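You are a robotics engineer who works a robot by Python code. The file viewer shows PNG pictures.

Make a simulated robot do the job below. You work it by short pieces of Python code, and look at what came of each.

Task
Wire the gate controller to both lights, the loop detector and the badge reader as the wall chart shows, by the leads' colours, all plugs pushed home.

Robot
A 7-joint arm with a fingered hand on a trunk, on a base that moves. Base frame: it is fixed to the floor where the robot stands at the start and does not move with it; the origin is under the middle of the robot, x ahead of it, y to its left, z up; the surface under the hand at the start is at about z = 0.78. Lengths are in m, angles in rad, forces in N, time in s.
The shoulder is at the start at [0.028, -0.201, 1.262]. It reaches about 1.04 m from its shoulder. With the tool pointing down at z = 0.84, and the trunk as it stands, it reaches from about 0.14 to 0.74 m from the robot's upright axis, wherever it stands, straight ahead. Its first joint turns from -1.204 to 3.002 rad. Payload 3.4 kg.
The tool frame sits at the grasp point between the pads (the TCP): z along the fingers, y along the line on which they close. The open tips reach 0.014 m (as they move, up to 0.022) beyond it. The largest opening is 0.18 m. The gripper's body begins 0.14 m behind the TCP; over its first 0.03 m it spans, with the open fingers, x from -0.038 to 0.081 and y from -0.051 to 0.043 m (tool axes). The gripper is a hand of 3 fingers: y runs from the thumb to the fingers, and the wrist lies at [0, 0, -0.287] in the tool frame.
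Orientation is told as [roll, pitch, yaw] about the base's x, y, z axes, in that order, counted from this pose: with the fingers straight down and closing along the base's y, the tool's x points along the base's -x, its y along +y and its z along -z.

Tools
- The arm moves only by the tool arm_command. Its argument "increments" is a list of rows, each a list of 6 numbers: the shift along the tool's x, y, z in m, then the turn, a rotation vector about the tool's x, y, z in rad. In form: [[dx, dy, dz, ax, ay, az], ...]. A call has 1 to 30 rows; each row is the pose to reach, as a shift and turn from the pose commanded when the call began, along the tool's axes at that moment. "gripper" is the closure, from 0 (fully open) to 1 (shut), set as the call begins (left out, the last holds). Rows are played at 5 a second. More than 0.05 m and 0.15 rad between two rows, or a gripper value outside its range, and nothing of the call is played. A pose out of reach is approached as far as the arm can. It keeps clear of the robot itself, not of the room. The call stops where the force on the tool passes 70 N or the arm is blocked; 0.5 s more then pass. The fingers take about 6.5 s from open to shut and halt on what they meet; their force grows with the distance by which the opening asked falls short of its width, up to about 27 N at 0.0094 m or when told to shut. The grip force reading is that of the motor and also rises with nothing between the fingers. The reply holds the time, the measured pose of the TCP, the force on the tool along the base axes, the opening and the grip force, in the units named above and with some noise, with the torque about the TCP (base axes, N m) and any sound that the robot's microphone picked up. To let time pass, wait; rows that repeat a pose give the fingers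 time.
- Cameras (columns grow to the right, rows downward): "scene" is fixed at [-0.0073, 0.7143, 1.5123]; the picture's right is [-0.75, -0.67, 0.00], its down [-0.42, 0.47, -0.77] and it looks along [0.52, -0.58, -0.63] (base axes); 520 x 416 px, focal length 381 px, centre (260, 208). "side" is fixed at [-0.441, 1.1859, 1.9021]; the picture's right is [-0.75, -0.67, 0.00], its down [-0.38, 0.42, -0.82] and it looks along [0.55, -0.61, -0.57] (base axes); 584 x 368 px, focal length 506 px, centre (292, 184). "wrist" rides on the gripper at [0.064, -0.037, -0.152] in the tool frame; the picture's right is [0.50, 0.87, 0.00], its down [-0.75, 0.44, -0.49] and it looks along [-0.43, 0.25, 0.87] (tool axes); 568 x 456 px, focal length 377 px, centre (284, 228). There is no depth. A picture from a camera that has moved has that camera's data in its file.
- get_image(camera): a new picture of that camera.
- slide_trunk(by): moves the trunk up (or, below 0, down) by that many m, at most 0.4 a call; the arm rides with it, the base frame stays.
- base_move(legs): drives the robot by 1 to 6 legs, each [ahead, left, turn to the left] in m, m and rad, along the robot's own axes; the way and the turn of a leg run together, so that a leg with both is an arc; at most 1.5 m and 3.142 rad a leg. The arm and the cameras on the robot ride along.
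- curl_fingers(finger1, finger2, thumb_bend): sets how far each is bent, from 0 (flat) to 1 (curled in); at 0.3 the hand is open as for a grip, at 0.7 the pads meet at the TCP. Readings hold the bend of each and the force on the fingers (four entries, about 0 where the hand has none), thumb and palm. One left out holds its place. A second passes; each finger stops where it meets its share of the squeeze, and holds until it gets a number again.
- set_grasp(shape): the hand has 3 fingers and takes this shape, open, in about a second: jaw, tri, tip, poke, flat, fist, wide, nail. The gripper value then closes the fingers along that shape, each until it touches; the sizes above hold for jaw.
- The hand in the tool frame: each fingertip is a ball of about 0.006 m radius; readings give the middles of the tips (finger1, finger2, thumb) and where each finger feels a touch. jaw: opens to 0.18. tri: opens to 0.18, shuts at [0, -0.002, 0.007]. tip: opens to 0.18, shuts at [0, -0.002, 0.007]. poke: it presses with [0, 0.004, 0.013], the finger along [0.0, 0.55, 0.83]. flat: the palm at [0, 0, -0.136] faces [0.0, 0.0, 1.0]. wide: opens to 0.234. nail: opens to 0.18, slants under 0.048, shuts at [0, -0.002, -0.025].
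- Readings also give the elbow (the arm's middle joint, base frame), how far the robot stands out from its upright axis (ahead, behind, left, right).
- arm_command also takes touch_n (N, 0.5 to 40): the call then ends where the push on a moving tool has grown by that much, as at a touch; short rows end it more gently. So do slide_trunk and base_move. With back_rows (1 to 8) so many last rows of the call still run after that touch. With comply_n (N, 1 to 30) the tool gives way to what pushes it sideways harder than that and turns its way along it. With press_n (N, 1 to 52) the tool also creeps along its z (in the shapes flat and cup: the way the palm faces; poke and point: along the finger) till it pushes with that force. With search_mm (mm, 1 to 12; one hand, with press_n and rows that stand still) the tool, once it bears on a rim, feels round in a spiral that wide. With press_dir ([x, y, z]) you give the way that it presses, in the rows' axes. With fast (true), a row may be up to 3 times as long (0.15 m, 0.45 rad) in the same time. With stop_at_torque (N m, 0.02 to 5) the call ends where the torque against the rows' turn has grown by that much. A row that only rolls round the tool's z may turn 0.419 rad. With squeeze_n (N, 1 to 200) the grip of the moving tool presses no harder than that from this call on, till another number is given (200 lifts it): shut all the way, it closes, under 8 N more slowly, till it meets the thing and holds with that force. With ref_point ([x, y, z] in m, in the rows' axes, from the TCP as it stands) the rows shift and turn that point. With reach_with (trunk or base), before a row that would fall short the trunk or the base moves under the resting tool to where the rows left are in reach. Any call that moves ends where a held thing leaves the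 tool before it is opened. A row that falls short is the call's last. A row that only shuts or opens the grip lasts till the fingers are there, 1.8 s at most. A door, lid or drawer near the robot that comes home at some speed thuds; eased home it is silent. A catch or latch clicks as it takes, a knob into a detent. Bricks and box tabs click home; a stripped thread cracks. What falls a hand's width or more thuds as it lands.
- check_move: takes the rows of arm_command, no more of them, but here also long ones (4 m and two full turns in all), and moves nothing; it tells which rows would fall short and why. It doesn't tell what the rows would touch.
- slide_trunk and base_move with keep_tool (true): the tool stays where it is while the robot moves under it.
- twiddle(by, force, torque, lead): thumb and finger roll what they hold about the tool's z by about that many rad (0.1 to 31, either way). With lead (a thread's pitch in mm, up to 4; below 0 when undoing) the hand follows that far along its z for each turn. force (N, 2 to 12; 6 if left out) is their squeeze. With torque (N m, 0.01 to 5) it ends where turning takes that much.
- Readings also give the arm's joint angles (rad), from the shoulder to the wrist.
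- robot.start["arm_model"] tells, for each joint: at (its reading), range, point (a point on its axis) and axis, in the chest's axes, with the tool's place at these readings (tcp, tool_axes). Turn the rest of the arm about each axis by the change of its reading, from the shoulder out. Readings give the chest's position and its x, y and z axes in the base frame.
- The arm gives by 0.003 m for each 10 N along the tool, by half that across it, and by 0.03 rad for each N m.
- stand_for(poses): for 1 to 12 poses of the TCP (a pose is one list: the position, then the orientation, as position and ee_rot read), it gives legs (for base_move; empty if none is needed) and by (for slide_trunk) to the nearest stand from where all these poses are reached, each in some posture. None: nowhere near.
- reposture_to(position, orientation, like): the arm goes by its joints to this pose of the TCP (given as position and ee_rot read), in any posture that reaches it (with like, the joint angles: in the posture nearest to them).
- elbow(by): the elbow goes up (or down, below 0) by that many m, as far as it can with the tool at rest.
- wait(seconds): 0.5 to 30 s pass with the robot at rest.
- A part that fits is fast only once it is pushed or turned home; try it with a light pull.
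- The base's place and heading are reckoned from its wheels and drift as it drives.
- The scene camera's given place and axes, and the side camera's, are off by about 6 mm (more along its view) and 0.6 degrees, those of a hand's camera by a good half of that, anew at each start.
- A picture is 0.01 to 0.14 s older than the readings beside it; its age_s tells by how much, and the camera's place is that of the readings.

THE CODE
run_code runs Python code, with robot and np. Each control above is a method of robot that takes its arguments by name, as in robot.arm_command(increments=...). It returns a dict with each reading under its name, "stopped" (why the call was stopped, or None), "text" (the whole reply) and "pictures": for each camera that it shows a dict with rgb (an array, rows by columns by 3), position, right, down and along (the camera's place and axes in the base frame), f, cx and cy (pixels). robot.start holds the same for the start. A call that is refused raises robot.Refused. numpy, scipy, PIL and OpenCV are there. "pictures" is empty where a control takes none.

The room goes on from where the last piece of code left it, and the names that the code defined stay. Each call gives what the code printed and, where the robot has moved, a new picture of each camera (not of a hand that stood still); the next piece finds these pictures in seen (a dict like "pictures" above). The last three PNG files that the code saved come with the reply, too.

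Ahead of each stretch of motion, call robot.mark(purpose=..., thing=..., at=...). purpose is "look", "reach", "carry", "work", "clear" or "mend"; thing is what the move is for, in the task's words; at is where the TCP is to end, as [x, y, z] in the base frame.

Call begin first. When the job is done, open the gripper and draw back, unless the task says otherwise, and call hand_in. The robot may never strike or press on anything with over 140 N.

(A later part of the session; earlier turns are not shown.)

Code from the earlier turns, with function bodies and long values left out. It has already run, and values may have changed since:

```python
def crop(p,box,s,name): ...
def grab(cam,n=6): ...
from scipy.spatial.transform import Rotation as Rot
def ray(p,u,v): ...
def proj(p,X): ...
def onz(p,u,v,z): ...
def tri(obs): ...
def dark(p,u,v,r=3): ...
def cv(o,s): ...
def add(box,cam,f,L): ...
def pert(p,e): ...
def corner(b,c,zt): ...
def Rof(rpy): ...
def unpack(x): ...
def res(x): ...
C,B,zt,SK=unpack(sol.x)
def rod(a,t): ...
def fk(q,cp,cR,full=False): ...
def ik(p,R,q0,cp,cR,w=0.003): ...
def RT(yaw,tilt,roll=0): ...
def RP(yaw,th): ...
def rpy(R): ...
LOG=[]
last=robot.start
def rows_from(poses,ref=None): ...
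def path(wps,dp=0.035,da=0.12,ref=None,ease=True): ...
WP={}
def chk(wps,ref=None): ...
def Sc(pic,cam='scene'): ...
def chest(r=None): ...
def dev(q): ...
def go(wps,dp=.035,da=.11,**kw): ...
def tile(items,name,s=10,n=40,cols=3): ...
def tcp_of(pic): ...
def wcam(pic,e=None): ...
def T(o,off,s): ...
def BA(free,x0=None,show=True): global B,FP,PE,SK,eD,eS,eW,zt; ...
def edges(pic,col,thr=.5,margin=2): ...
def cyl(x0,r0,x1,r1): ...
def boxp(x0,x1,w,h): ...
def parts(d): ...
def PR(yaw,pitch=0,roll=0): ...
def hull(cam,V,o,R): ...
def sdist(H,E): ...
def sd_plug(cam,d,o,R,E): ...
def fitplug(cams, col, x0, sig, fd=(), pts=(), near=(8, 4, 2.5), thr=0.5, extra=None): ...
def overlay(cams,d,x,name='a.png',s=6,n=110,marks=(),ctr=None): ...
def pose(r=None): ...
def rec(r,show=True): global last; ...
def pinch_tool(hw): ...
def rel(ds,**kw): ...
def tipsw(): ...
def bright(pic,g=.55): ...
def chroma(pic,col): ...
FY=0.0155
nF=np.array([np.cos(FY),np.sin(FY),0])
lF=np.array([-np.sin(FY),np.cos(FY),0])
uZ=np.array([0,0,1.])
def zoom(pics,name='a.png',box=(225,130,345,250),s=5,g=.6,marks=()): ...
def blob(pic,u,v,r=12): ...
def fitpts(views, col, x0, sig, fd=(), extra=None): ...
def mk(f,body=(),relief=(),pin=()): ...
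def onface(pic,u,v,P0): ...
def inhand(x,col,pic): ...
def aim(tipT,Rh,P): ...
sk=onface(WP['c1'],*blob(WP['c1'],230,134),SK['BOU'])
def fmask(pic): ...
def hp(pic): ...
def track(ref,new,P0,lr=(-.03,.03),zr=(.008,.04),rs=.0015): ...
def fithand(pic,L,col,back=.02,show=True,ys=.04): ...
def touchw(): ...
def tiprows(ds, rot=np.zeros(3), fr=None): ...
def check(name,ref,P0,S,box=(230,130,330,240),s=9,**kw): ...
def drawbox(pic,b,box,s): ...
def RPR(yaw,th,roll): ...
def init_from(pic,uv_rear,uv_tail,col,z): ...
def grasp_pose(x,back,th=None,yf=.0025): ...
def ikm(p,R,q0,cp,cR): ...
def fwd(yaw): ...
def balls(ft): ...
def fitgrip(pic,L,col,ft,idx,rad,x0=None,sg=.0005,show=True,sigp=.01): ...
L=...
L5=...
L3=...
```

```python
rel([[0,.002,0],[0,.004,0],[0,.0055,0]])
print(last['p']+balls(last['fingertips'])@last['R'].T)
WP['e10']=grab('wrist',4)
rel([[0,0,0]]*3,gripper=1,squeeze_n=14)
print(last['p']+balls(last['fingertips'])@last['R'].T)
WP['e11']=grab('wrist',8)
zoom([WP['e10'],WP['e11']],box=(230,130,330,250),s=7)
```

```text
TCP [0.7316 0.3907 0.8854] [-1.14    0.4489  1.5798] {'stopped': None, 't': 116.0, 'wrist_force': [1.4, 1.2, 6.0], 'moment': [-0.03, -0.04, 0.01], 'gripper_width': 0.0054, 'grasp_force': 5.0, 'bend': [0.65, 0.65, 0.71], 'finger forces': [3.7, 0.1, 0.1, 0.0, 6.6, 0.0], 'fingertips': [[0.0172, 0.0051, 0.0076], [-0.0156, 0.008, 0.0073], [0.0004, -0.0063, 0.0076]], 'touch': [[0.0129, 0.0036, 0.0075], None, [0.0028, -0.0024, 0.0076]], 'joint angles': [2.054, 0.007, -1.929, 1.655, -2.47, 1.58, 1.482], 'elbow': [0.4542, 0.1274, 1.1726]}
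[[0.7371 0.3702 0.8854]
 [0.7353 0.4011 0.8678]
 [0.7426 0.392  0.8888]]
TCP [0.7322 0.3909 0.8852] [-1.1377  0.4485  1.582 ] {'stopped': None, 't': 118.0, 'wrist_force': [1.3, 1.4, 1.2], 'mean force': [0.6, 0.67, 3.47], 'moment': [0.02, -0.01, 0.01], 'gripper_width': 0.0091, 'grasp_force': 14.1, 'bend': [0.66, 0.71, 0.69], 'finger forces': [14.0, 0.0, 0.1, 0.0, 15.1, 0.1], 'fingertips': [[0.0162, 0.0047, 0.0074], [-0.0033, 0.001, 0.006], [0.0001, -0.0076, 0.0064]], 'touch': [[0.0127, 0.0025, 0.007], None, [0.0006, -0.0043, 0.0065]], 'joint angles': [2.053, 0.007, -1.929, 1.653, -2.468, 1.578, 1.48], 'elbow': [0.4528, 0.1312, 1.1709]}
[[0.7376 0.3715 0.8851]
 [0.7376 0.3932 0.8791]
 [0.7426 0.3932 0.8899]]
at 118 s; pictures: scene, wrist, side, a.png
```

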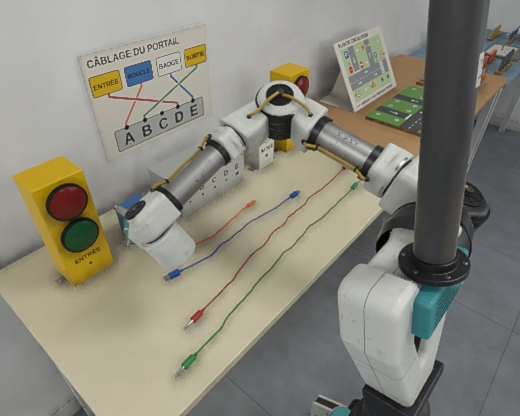

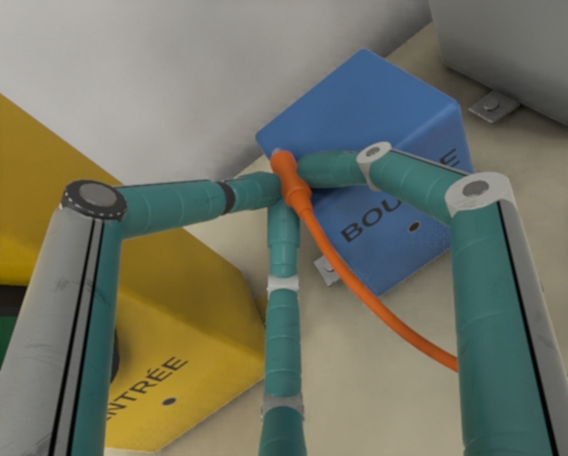

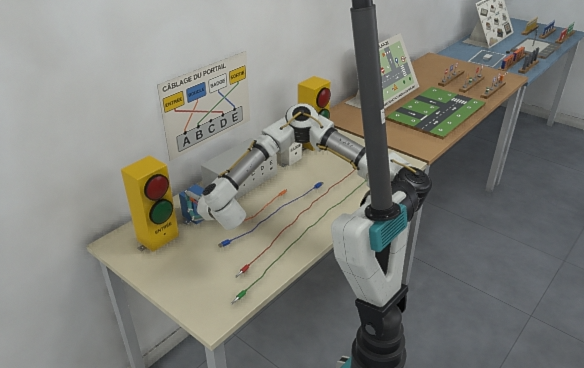

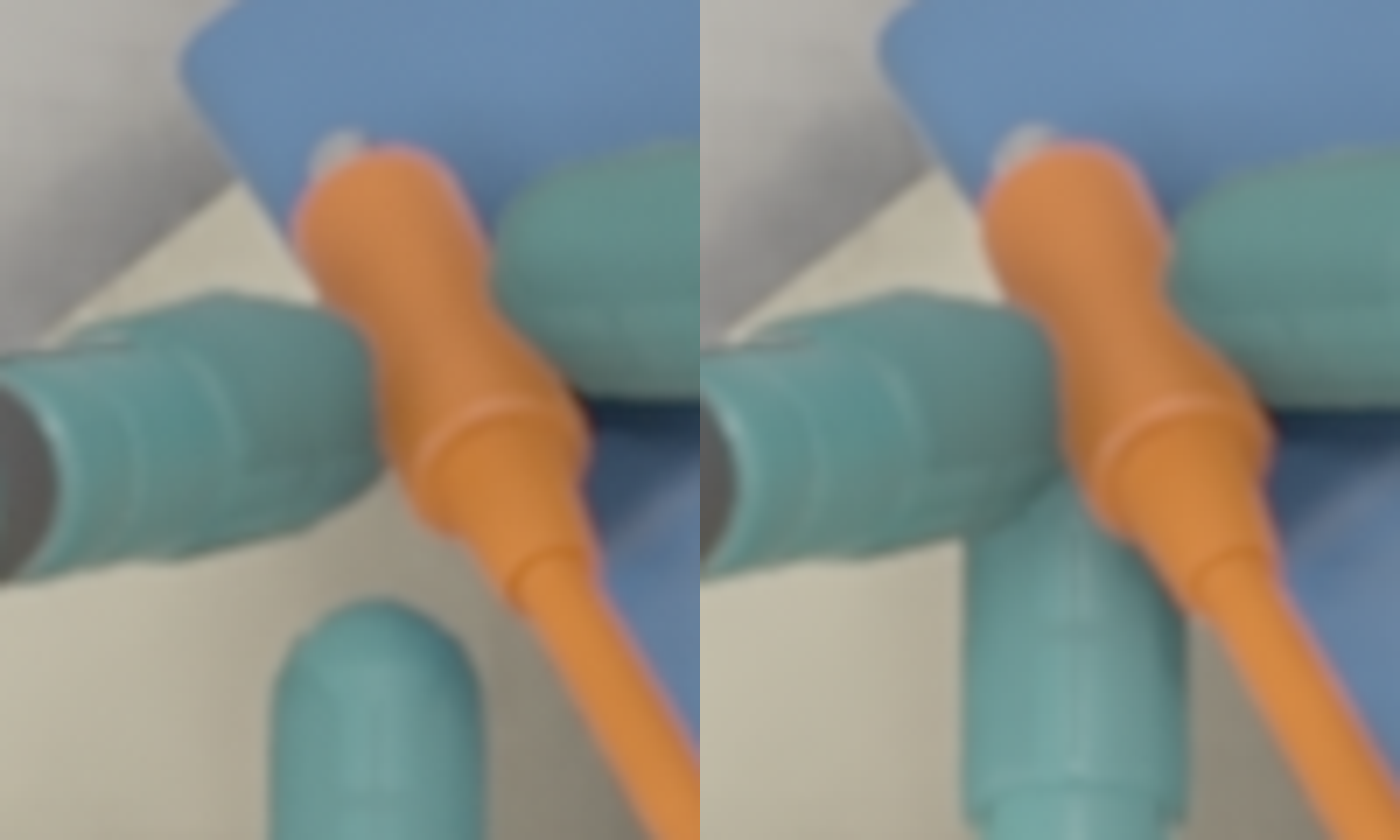

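```python
rel([[0,-.001,.0015],[0,-.002,.003],[0,-.002,.0045]],squeeze_n=20)
WP['e12']=grab('wrist',8)
zoom([WP['e12']],box=(230,130,330,250),s=8)
```

```text
TCP [0.7303 0.3905 0.8861] [-1.135   0.4473  1.5873] {'stopped': None, 't': 119.1, 'wrist_force': [-0.4, 4.4, -2.0], 'moment': [0.05, 0.0, 0.04], 'gripper_width': 0.009, 'grasp_force': 20.5, 'bend': [0.66, 0.71, 0.69], 'finger forces': [18.2, 19.9, 0.0, 0.0, 20.3, 0.1], 'fingertips': [[0.0152, 0.0053, 0.0074], [-0.0033, 0.001, 0.006], [0.0001, -0.0058, 0.0053]], 'touch': [[0.0121, 0.0029, 0.0062], [0.0001, -0.0006, 0.0074], [0.0011, -0.003, 0.0057]], 'joint angles': [2.058, 0.014, -1.925, 1.663, -2.464, 1.576, 1.478], 'elbow': [0.4557, 0.126, 1.1725]}
at 119 s; pictures: scene, wrist, side, a.png
```

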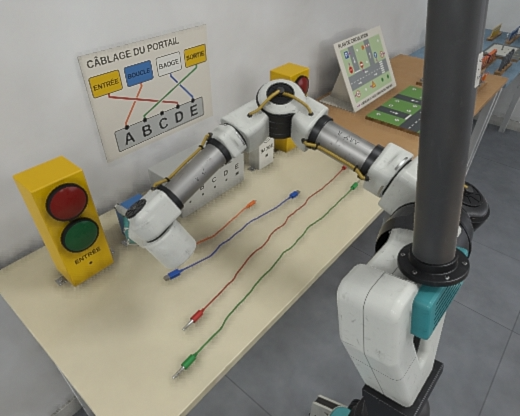

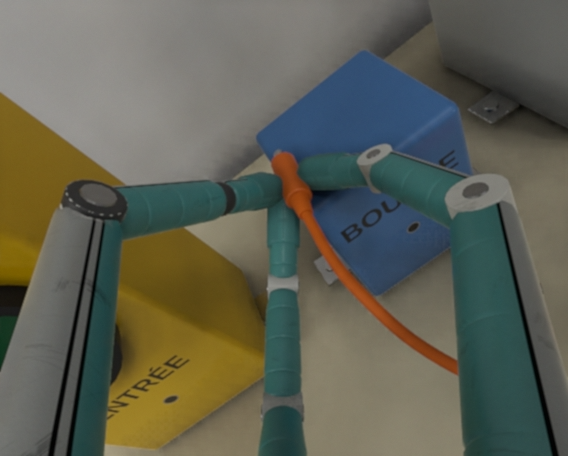

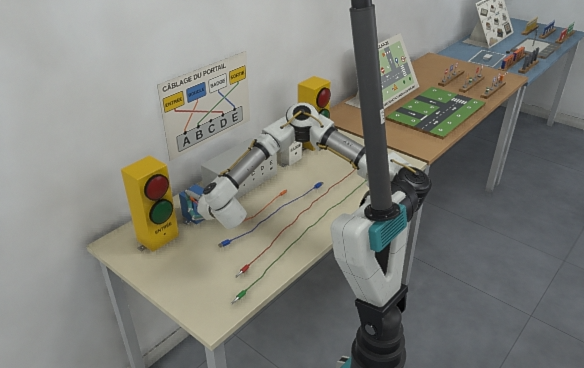

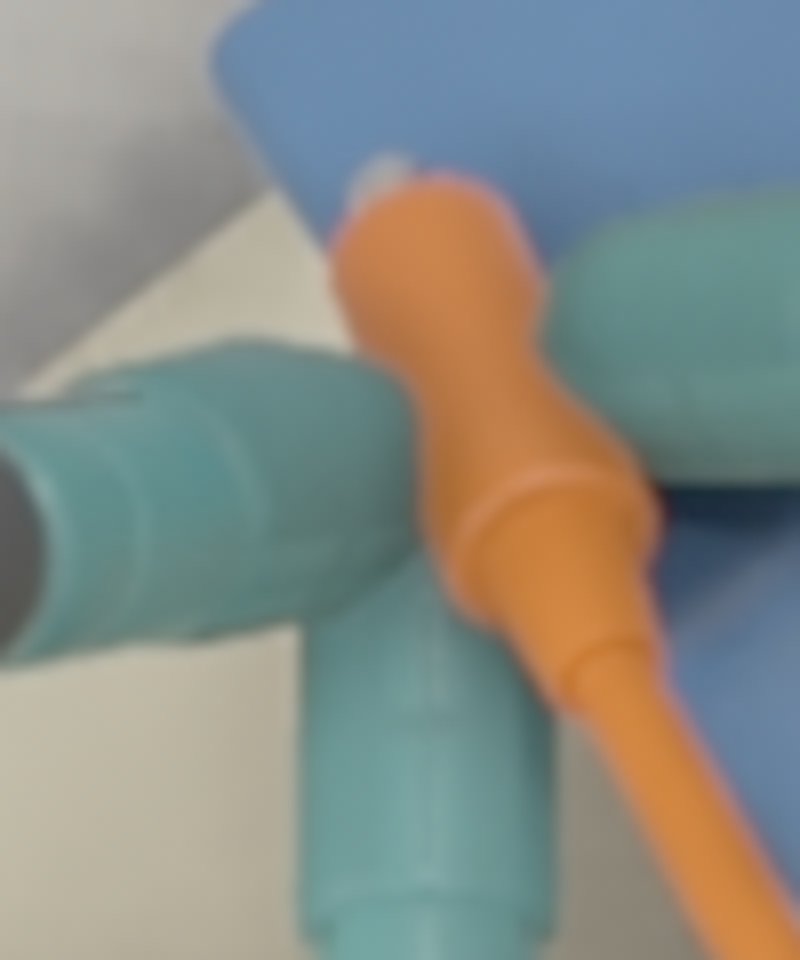

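```python
rel([[0,.002,.002],[0,.004,.004],[0,.006,.007],[0,.007,.010]])
WP['e13']=grab('wrist',8)
zoom([WP['e13']],box=(230,130,330,250),s=8)
```

```text
TCP [0.7314 0.3948 0.8987] [-1.1362  0.4487  1.5816] {'stopped': None, 't': 120.3, 'wrist_force': [0.5, 0.5, 0.5], 'moment': [-0.04, 0.02, 0.05], 'gripper_width': 0.0087, 'grasp_force': 13.7, 'bend': [0.66, 0.71, 0.69], 'finger forces': [14.4, 13.7, 0.1, 0.0, 12.9, 0.0], 'fingertips': [[0.0158, 0.0041, 0.0065], [-0.0024, 0.002, 0.0061], [-0.0007, -0.0066, 0.0047]], 'touch': [[0.0138, 0.0043, 0.0068], [-0.0005, -0.0006, 0.0048], [0.0013, -0.003, 0.0064]], 'joint angles': [2.068, 0.005, -1.909, 1.648, -2.45, 1.583, 1.461], 'elbow': [0.4508, 0.1315, 1.1789]}
at 120 s; pictures: scene, wrist, side, a.png
```

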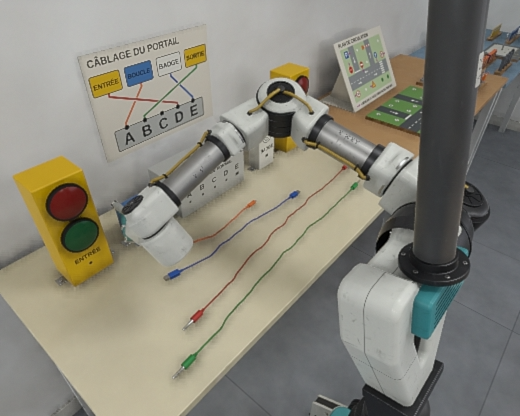

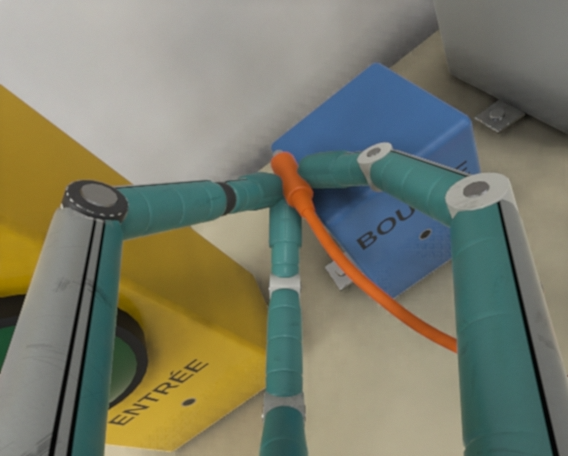

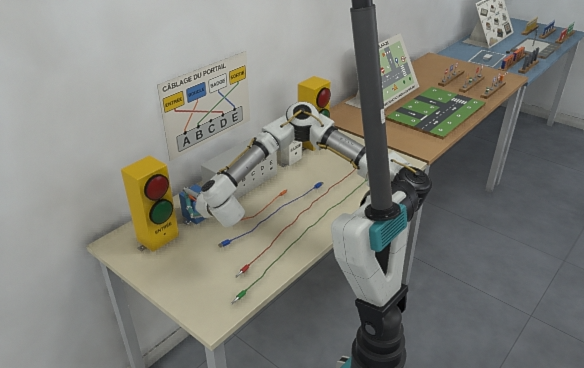

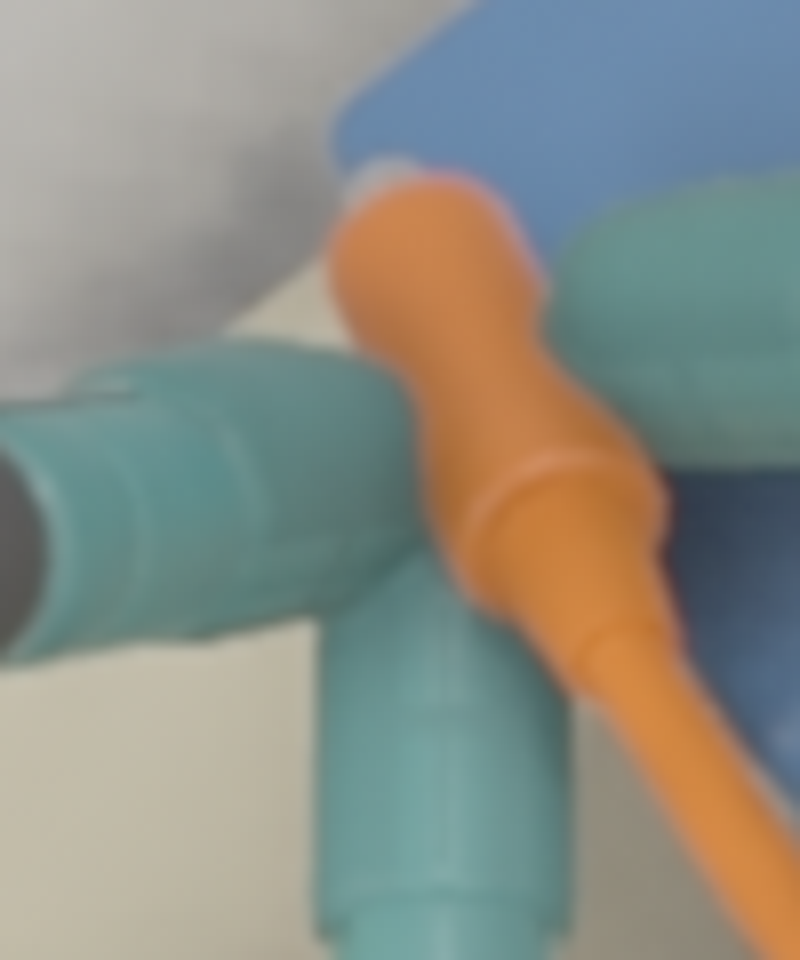

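```python
f8=T((230,130),(0,0),8)
L=mk(f8,[(440,172),(375,197),(328,262),(495,200),(535,270),(345,330),(440,545),(465,595),(495,617),(670,505),(650,460)],[(685,655),(590,697),(545,645),(672,590)],[(395,156),(348,195),(362,170)])
x=fitgrip(WP['e13'],L,'o',last['fingertips'],(),.0105,show=False)
x=fitgrip(WP['e13'],L,'o',last['fingertips'],(0,1,2),.0105)
```

```text
fit [ 0.7505  0.3857  0.9013 -0.0628 -0.064  -0.    ] {} rms 0.33 sd [0.0013 0.0001 0.001  0.0042 0.0158 0.001 ]
balls in plug frame
 [[-0.0134 -0.0105 -0.0029]
 [-0.0139  0.0092 -0.0101]
 [-0.0114  0.0113  0.0009]] 
axis in tool [ 0.0383 -0.338   0.9404] front [ 0.0095 -0.0065  0.0179]
fit [ 0.7534  0.3858  0.8991 -0.0672 -0.0309 -0.    ] {} rms 0.42 sd [0.001  0.0001 0.0007 0.0039 0.0134 0.001 ]
balls in plug frame
 [[-0.0165 -0.0109 -0.0003]
 [-0.0172  0.0088 -0.0075]
 [-0.0144  0.0109  0.0034]] 
axis in tool [ 0.0568 -0.3637  0.9298] front [ 0.0084 -0.006   0.0214]
at 120 s; pictures: b.png
```

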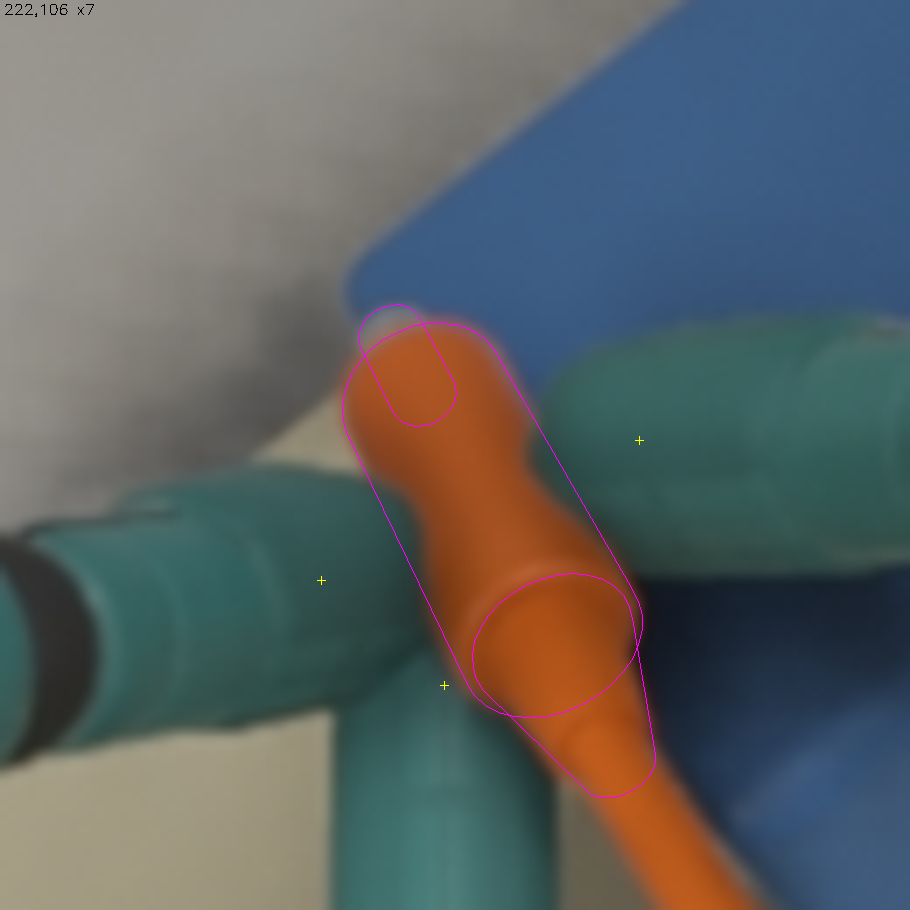

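```python
axT=np.array([.05,-.353,.934]);axT/=np.linalg.norm(axT);tipT=np.array([.0089,-.0062,.020])+axT*.0084
def align(Rb,axT,n=None):
    n=nF if n is None else n
    a=Rb@axT;w=np.cross(a,n);return Rot.from_rotvec(w/np.linalg.norm(w)*np.arccos(a@n)).as_matrix()@Rb
Rh=align(RPR(FY,np.radians(68),-.25),axT);print(rpy(Rh))
tg=aim(tipT,Rh,sk-nF*.009)[0]
robot.mark(purpose='carry',thing='left plug of the orange lead, to the loop detector',at=[float(a) for a in tg+nF*.009])
p,R=pose()
go([(p+[-.052,-.005,-.002],R),(tg+[-.008,.004,.012],Rh),(tg,Rh)],dp=.012,da=.08)
WP['d1']=grab('wrist',8)
off=check('d1','c1',SK['BOU'],sk,box=(230,110,330,220))
```

```text
[-1.1966  0.2502  1.6379]
TCP [0.6831 0.3575 0.8217] [-1.1983  0.2509  1.6402] {'stopped': None, 't': 123.5, 'wrist_force': [-0.5, 0.0, 0.3], 'moment': [-0.01, 0.01, -0.02], 'gripper_width': 0.0088, 'grasp_force': 13.9, 'bend': [0.66, 0.71, 0.69], 'finger forces': [14.2, 14.3, 0.0, 0.1, 12.8, 0.0], 'fingertips': [[0.0158, 0.0041, 0.0065], [-0.0024, 0.002, 0.0061], [-0.0007, -0.0066, 0.0047]], 'touch': [[0.0129, 0.0033, 0.0075], [0.0014, 0.0001, 0.0052], [0.0013, -0.0035, 0.0061]], 'joint angles': [1.977, 0.129, -2.026, 1.948, -2.693, 1.597, 1.813], 'elbow': [0.4578, 0.0818, 1.1408]}
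tip-socket (in,left,up) if unslipped [-0.0092  0.0015 -0.0004] e [ 0.0006  0.0007  0.0006 -0.0019  0.0014 -0.0003] 0.34
at 123 s; pictures: scene, wrist, side, a.png
```

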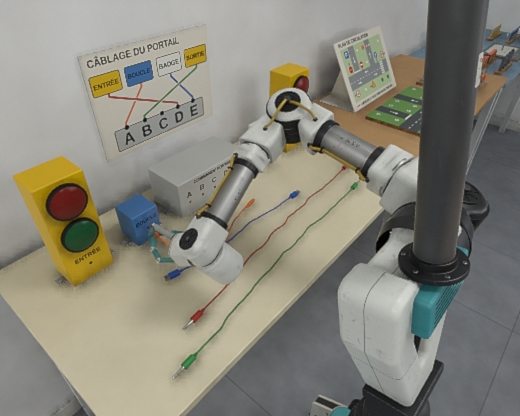

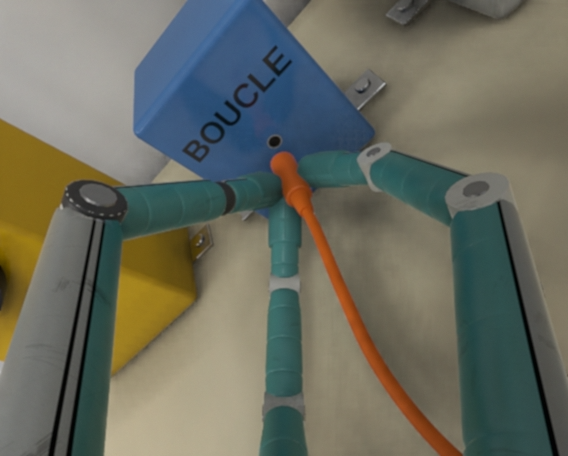

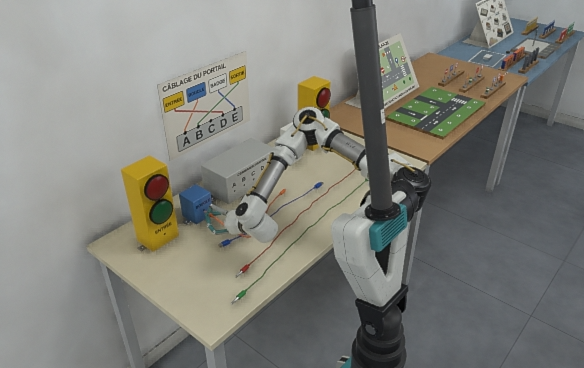

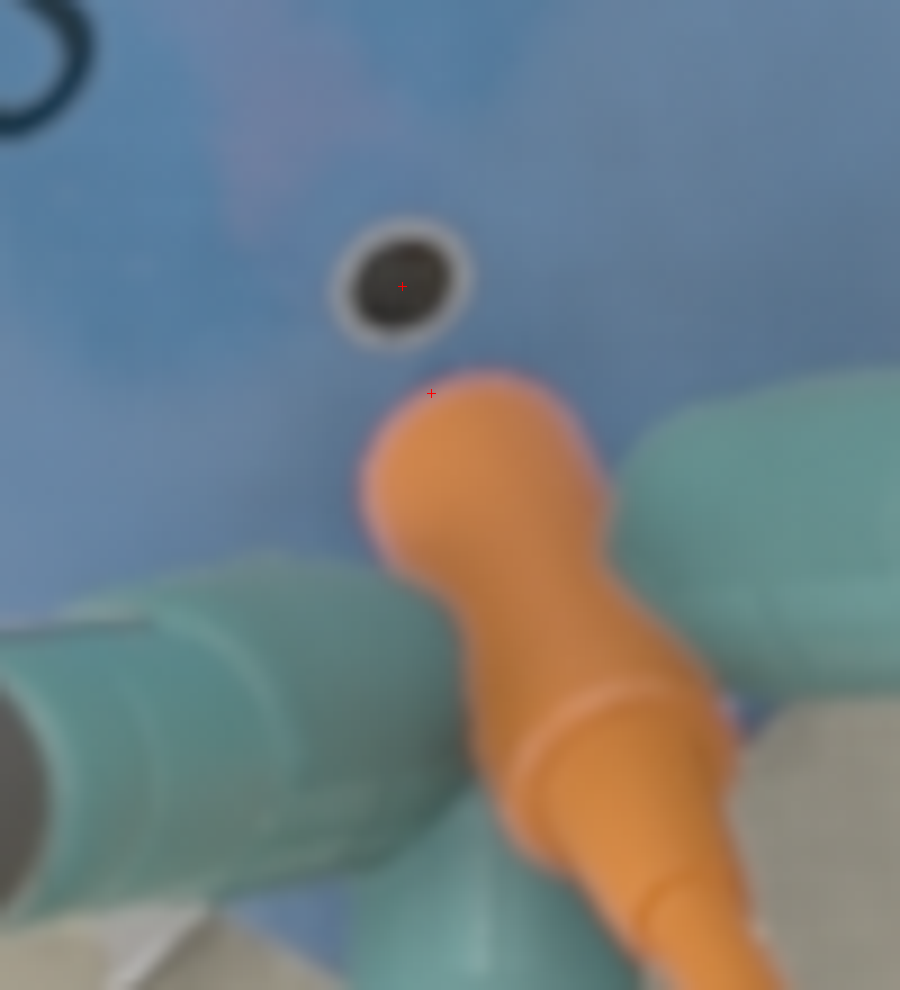

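```python
robot.mark(purpose='work',thing='orange plug into the loop detector',at=[.700,.356,.822])
def creep(off,touch=2.5,extra=.006):
    lat=-lF*off[1]-uZ*off[2];g=-off[0]
    ss=list(np.arange(min(.003,max(g-.004,.001)),g-.0035,.003))+list(np.arange(max(g-.003,.001),g+extra,.001))
    return rel([lat+nF*s for s in ss],touch_n=touch)
creep(off,extra=.008)
off=check('d2','c1',SK['BOU'],sk,box=(240,120,320,200),s=11)
```

```text
TCP [0.6911 0.3556 0.8211] [-1.198   0.2521  1.6393] {'stopped': "stopped in row 5: the force on the tool changed by as much as was asked; the commanded pose now lies on the row's line, as far along as the tool got", 't': 125.0, 'wrist_force': [-0.7, -1.6, 1.6], 'moment': [-0.03, -0.04, -0.01], 'gripper_width': 0.0087, 'grasp_force': 18.0, 'bend': [0.66, 0.71, 0.69], 'finger forces': [17.8, 18.2, 0.0, 0.0, 15.5, 0.0], 'fingertips': [[0.0165, 0.0028, 0.0076], [-0.001, 0.0012, 0.0046], [0.0007, -0.0067, 0.0061]], 'touch': [[0.0135, 0.0025, 0.0077], [0.0012, -0.0005, 0.0044], [0.0008, -0.0048, 0.0059]], 'joint angles': [1.977, 0.136, -2.026, 1.934, -2.697, 1.581, 1.803], 'elbow': [0.461, 0.0777, 1.1414], 'stopped in row 5': "the force on the tool changed by as much as was asked; the commanded pose now lies on the row's line, as far along as the tool got"}
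tip-socket (in,left,up) if unslipped [-0.0026 -0.0003  0.0007] e [-0.0007  0.0008  0.0023 -0.0007  0.0014 -0.0006] 0.34
at 125 s; pictures: scene, wrist, side, a.png
```

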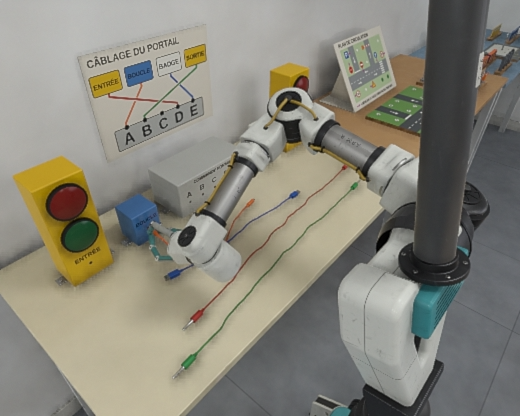

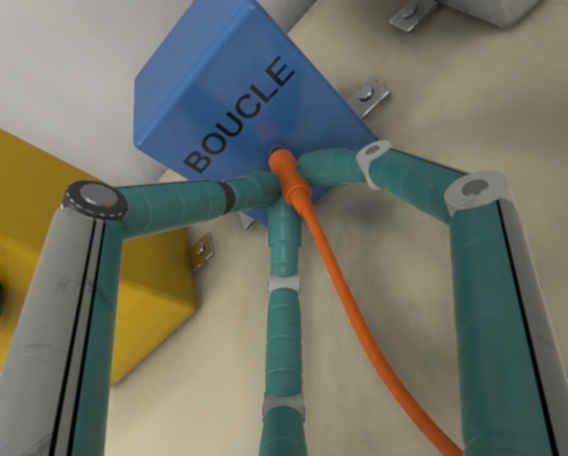

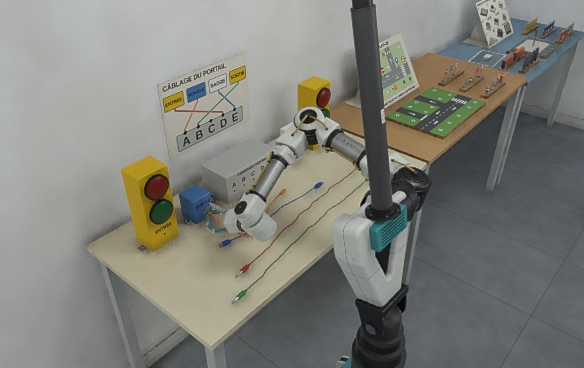

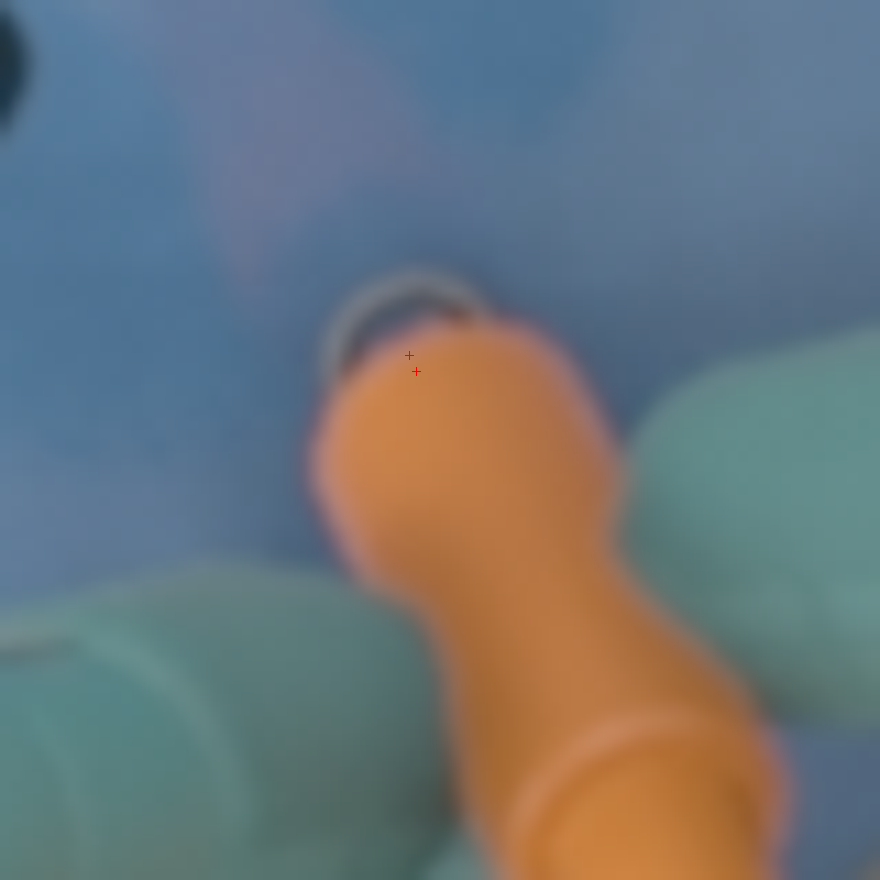

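```python
lat=np.array([0,-.0007,.0007])
rel([lat+nF*s for s in (.002,.004,.006,.008,.010,.010,.010)])
off=check('d3','c1',SK['BOU'],sk,box=(240,120,330,220),s=9)
```

```text
TCP [0.6967 0.3556 0.8224] [-1.192   0.2505  1.6408] {'stopped': None, 't': 126.5, 'wrist_force': [-9.9, -1.5, 0.6], 'mean force': [-10.65, -0.51, -0.13], 'moment': [-0.02, 0.0, -0.14], 'gripper_width': 0.0091, 'grasp_force': 19.6, 'bend': [0.66, 0.71, 0.69], 'finger forces': [22.9, 22.1, 0.1, 0.1, 0.0, 0.0], 'fingertips': [[0.0164, 0.0052, 0.0062], [-0.0015, 0.003, 0.0049], [0.0003, -0.0051, 0.0045]], 'touch': [[0.0133, 0.0043, 0.0058], [0.0015, 0.001, 0.0063], None], 'joint angles': [1.976, 0.14, -2.023, 1.916, -2.691, 1.562, 1.791], 'elbow': [0.4624, 0.0744, 1.1374]}
tip-socket (in,left,up) if unslipped [0.002  0.0004 0.0002] e [-0.0018  0.0016  0.0007 -0.0009  0.0014 -0.0009] 0.34
at 127 s; pictures: scene, wrist, side, a.png
```

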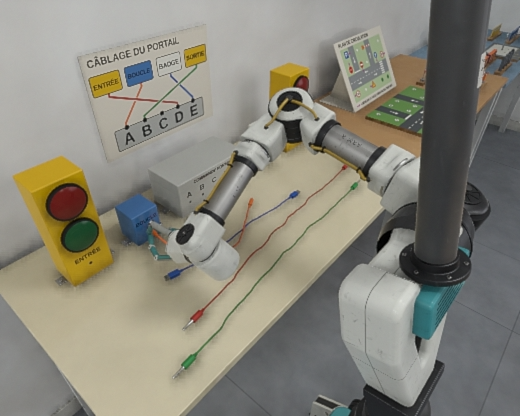

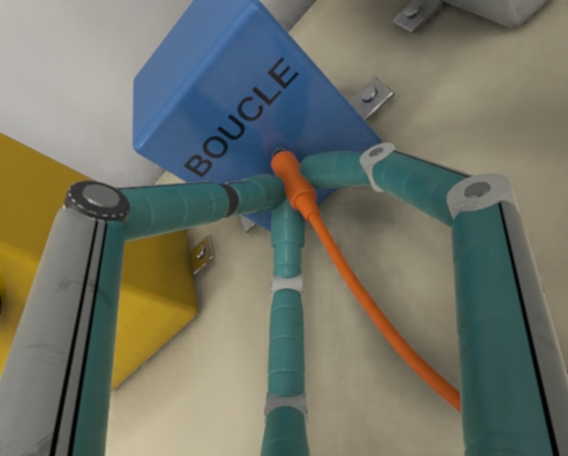

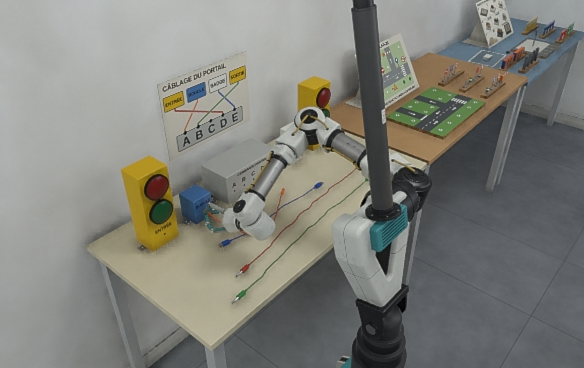

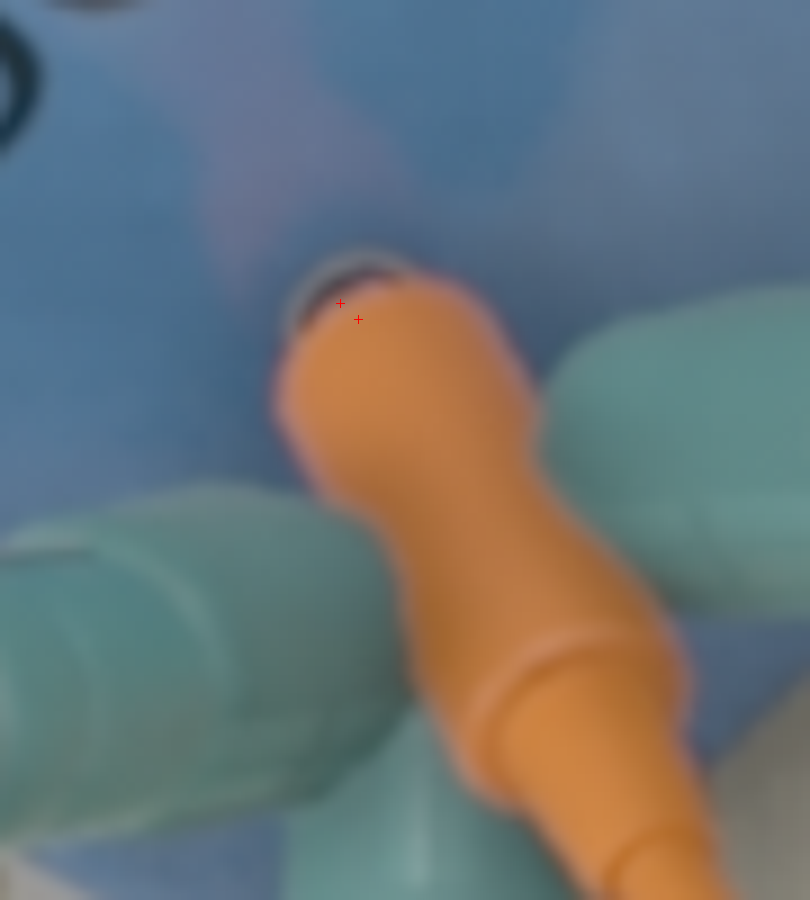

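```python
rel([nF*s for s in (.002,.004,.004,.004)])
off=check('d4','c1',SK['BOU'],sk,box=(240,120,330,220),s=9)
```

```text
TCP [0.7043 0.3572 0.8207] [-1.1902  0.2504  1.6429] {'stopped': None, 't': 127.9, 'wrist_force': [-2.1, 1.0, -4.7], 'mean force': [-8.33, 0.27, -1.99], 'moment': [0.03, 0.02, -0.04], 'gripper_width': 0.0077, 'grasp_force': 0.1, 'bend': [0.69, 0.71, 0.75], 'finger forces': [0.0, 0.0, 0.0, 0.0, 0.1, 0.1], 'fingertips': [[0.0072, 0.0053, 0.0047], [0.0007, 0.004, 0.0056], [0.0004, -0.0031, 0.0032]], 'joint angles': [1.974, 0.143, -2.023, 1.901, -2.697, 1.543, 1.782], 'elbow': [0.4594, 0.0764, 1.1392]}
tip-socket (in,left,up) if unslipped [ 0.0097  0.001  -0.0015] e [-0.0017  0.0008  0.0007 -0.001   0.002  -0.0011] 0.35
at 128 s; pictures: scene, wrist, side, a.png
```

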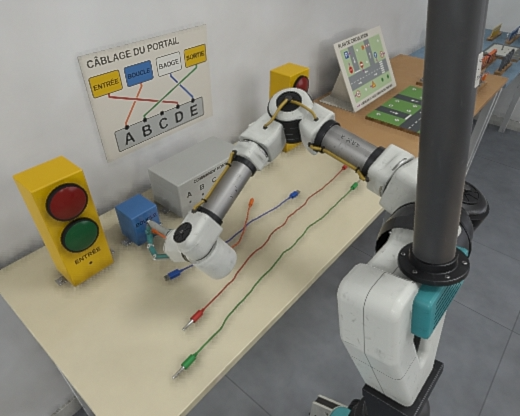

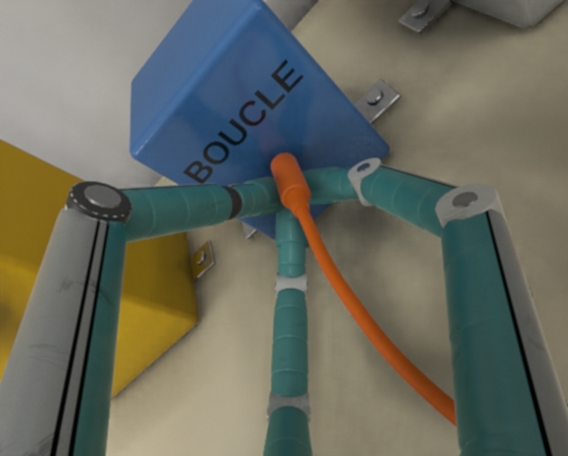

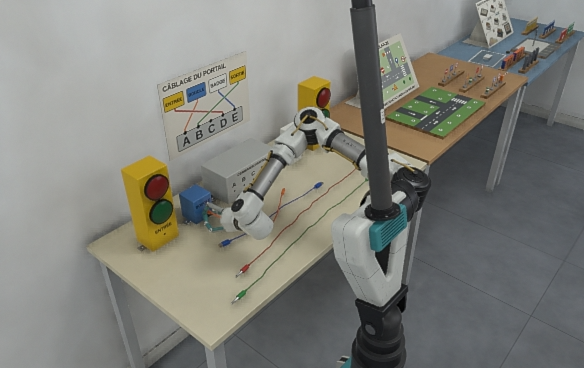

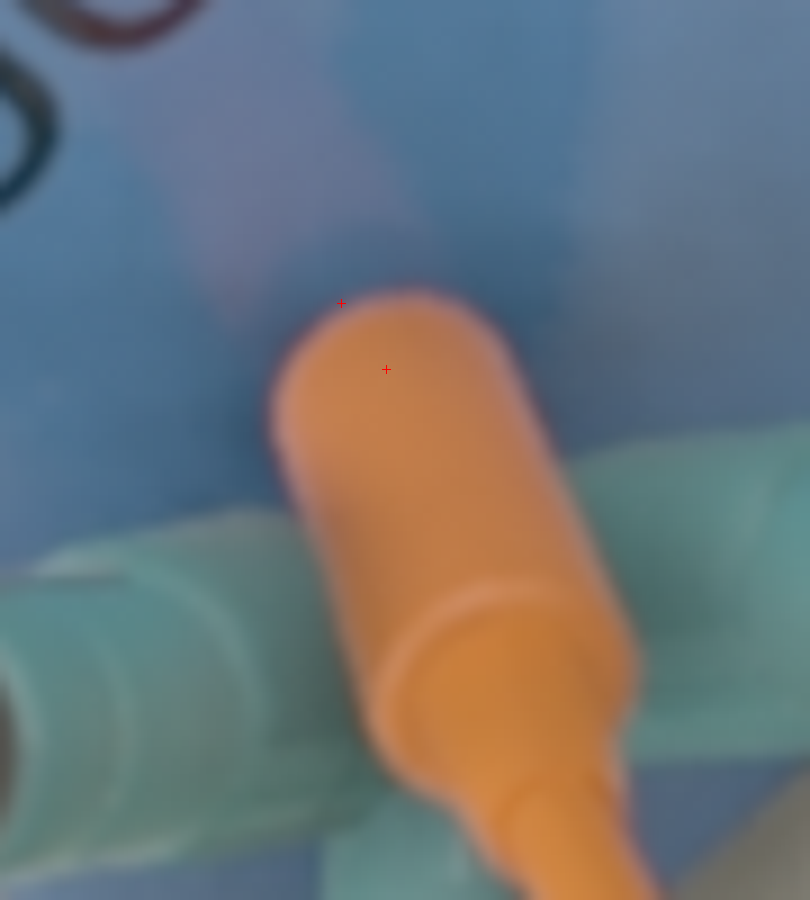

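```python
print(last['text'][-300:]);print([ (r['t'],k,r[k]) for r in LOG for k in r if 'sound' in k or 'hear' in k])
rel([[0,.0005,-.003],[0,.001,-.006],[0,.001,-.006]])
off=check('d5','c1',SK['BOU'],sk,box=(245,135,335,235),s=9)
```

```text
bout the tool's z of: [1.396, -5.411]
trunk travel left (down, up): [-0.188, 0.355]
robot x, y, heading: [0.0006, 0.3029, 0.002]
stands out: [0.718, 0.26, 0.247, 0.303]
chest position: [0.0668, 0.3008, 1.0822]
chest axes: [[0.9768, -0.0019, -0.2143], [0.0023, 1.0, 0.0016], [0.2143, -0.0021, 0.9768]]
[]
TCP [0.7043 0.3556 0.8139] [-1.1888  0.2507  1.6431] {'stopped': None, 't': 129.1, 'wrist_force': [-2.4, 0.4, -6.6], 'moment': [0.03, 0.02, -0.02], 'gripper_width': 0.0, 'grasp_force': 15.2, 'bend': [0.71, 0.73, 0.73], 'finger forces': [0.1, 0.0, 0.1, 0.0, 0.0, 0.0], 'fingertips': [[0.0077, -0.0025, 0.0066], [0.0116, 0.0081, 0.0042], [-0.0004, 0.0037, 0.004]], 'joint angles': [1.963, 0.14, -2.03, 1.894, -2.707, 1.545, 1.787], 'elbow': [0.4602, 0.0749, 1.1341]}
tip-socket (in,left,up) if unslipped [ 0.0106  0.0006 -0.0077] e [-0.0008  0.0019  0.0014 -0.0002  0.0023 -0.001 ] 0.37
at 129 s; pictures: scene, wrist, side, a.png
```

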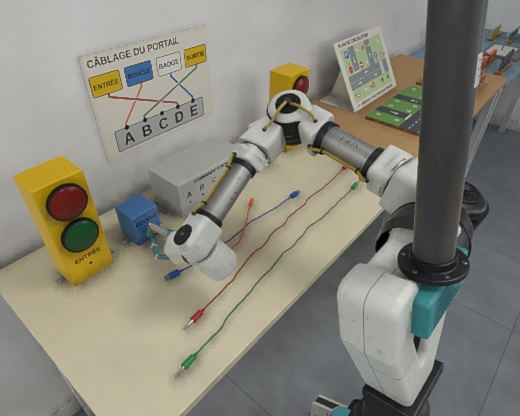

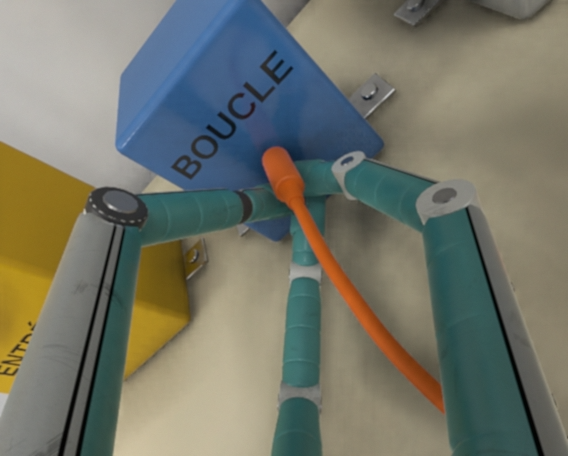

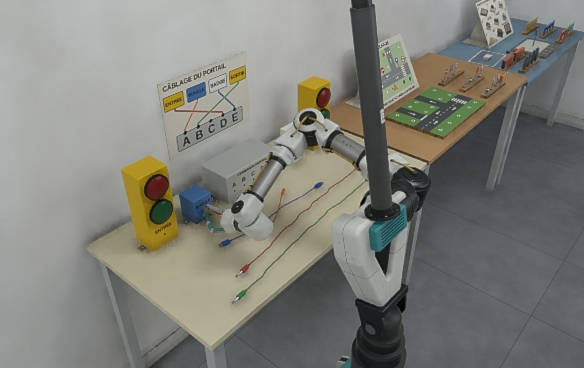

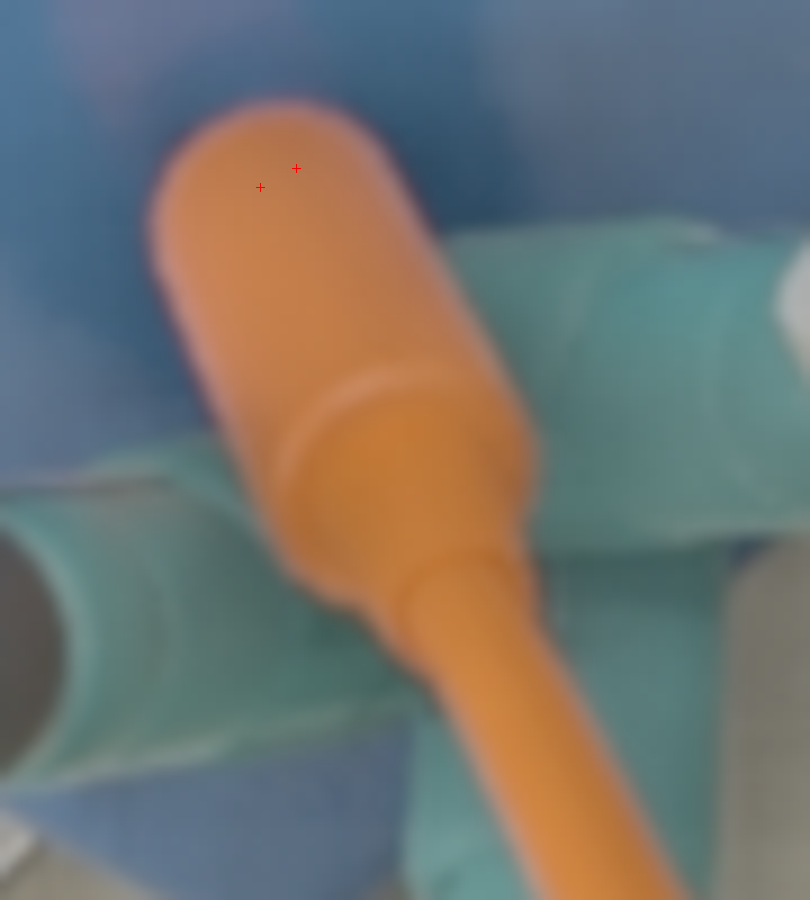

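```python
rel([[0,.001,-.001],[0,.002,-.002],[0,.002,-.002]],gripper=.84)
off=check('d6','c1',SK['BOU'],sk,box=(245,135,335,235),s=9)
crop(grab('scene',6),(130,205,180,255),16,'b.png')
```

```text
TCP [0.7024 0.357  0.8159] [-1.1966  0.2517  1.639 ] {'stopped': None, 't': 130.3, 'wrist_force': [-5.5, -1.4, -2.5], 'moment': [0.0, -0.06, -0.03], 'gripper_width': 0.0281, 'grasp_force': 0.1, 'bend': [0.64, 0.64, 0.64], 'finger forces': [0.1, 0.1, 0.0, 0.1, 5.5, 0.0], 'fingertips': [[0.0173, 0.0098, 0.007], [-0.0182, 0.01, 0.007], [-0.0001, -0.017, 0.0062]], 'touch': [None, None, [0.0043, -0.0188, 0.0139]], 'joint angles': [1.96, 0.134, -2.028, 1.89, -2.71, 1.552, 1.789], 'elbow': [0.4618, 0.0786, 1.1331]}
tip-socket (in,left,up) if unslipped [ 0.0099  0.0019 -0.0062] e [ 0.0004  0.0019  0.0007  0.001   0.0018 -0.0018] 0.35
at 130 s; pictures: scene, wrist, side, a.png, b.png
```

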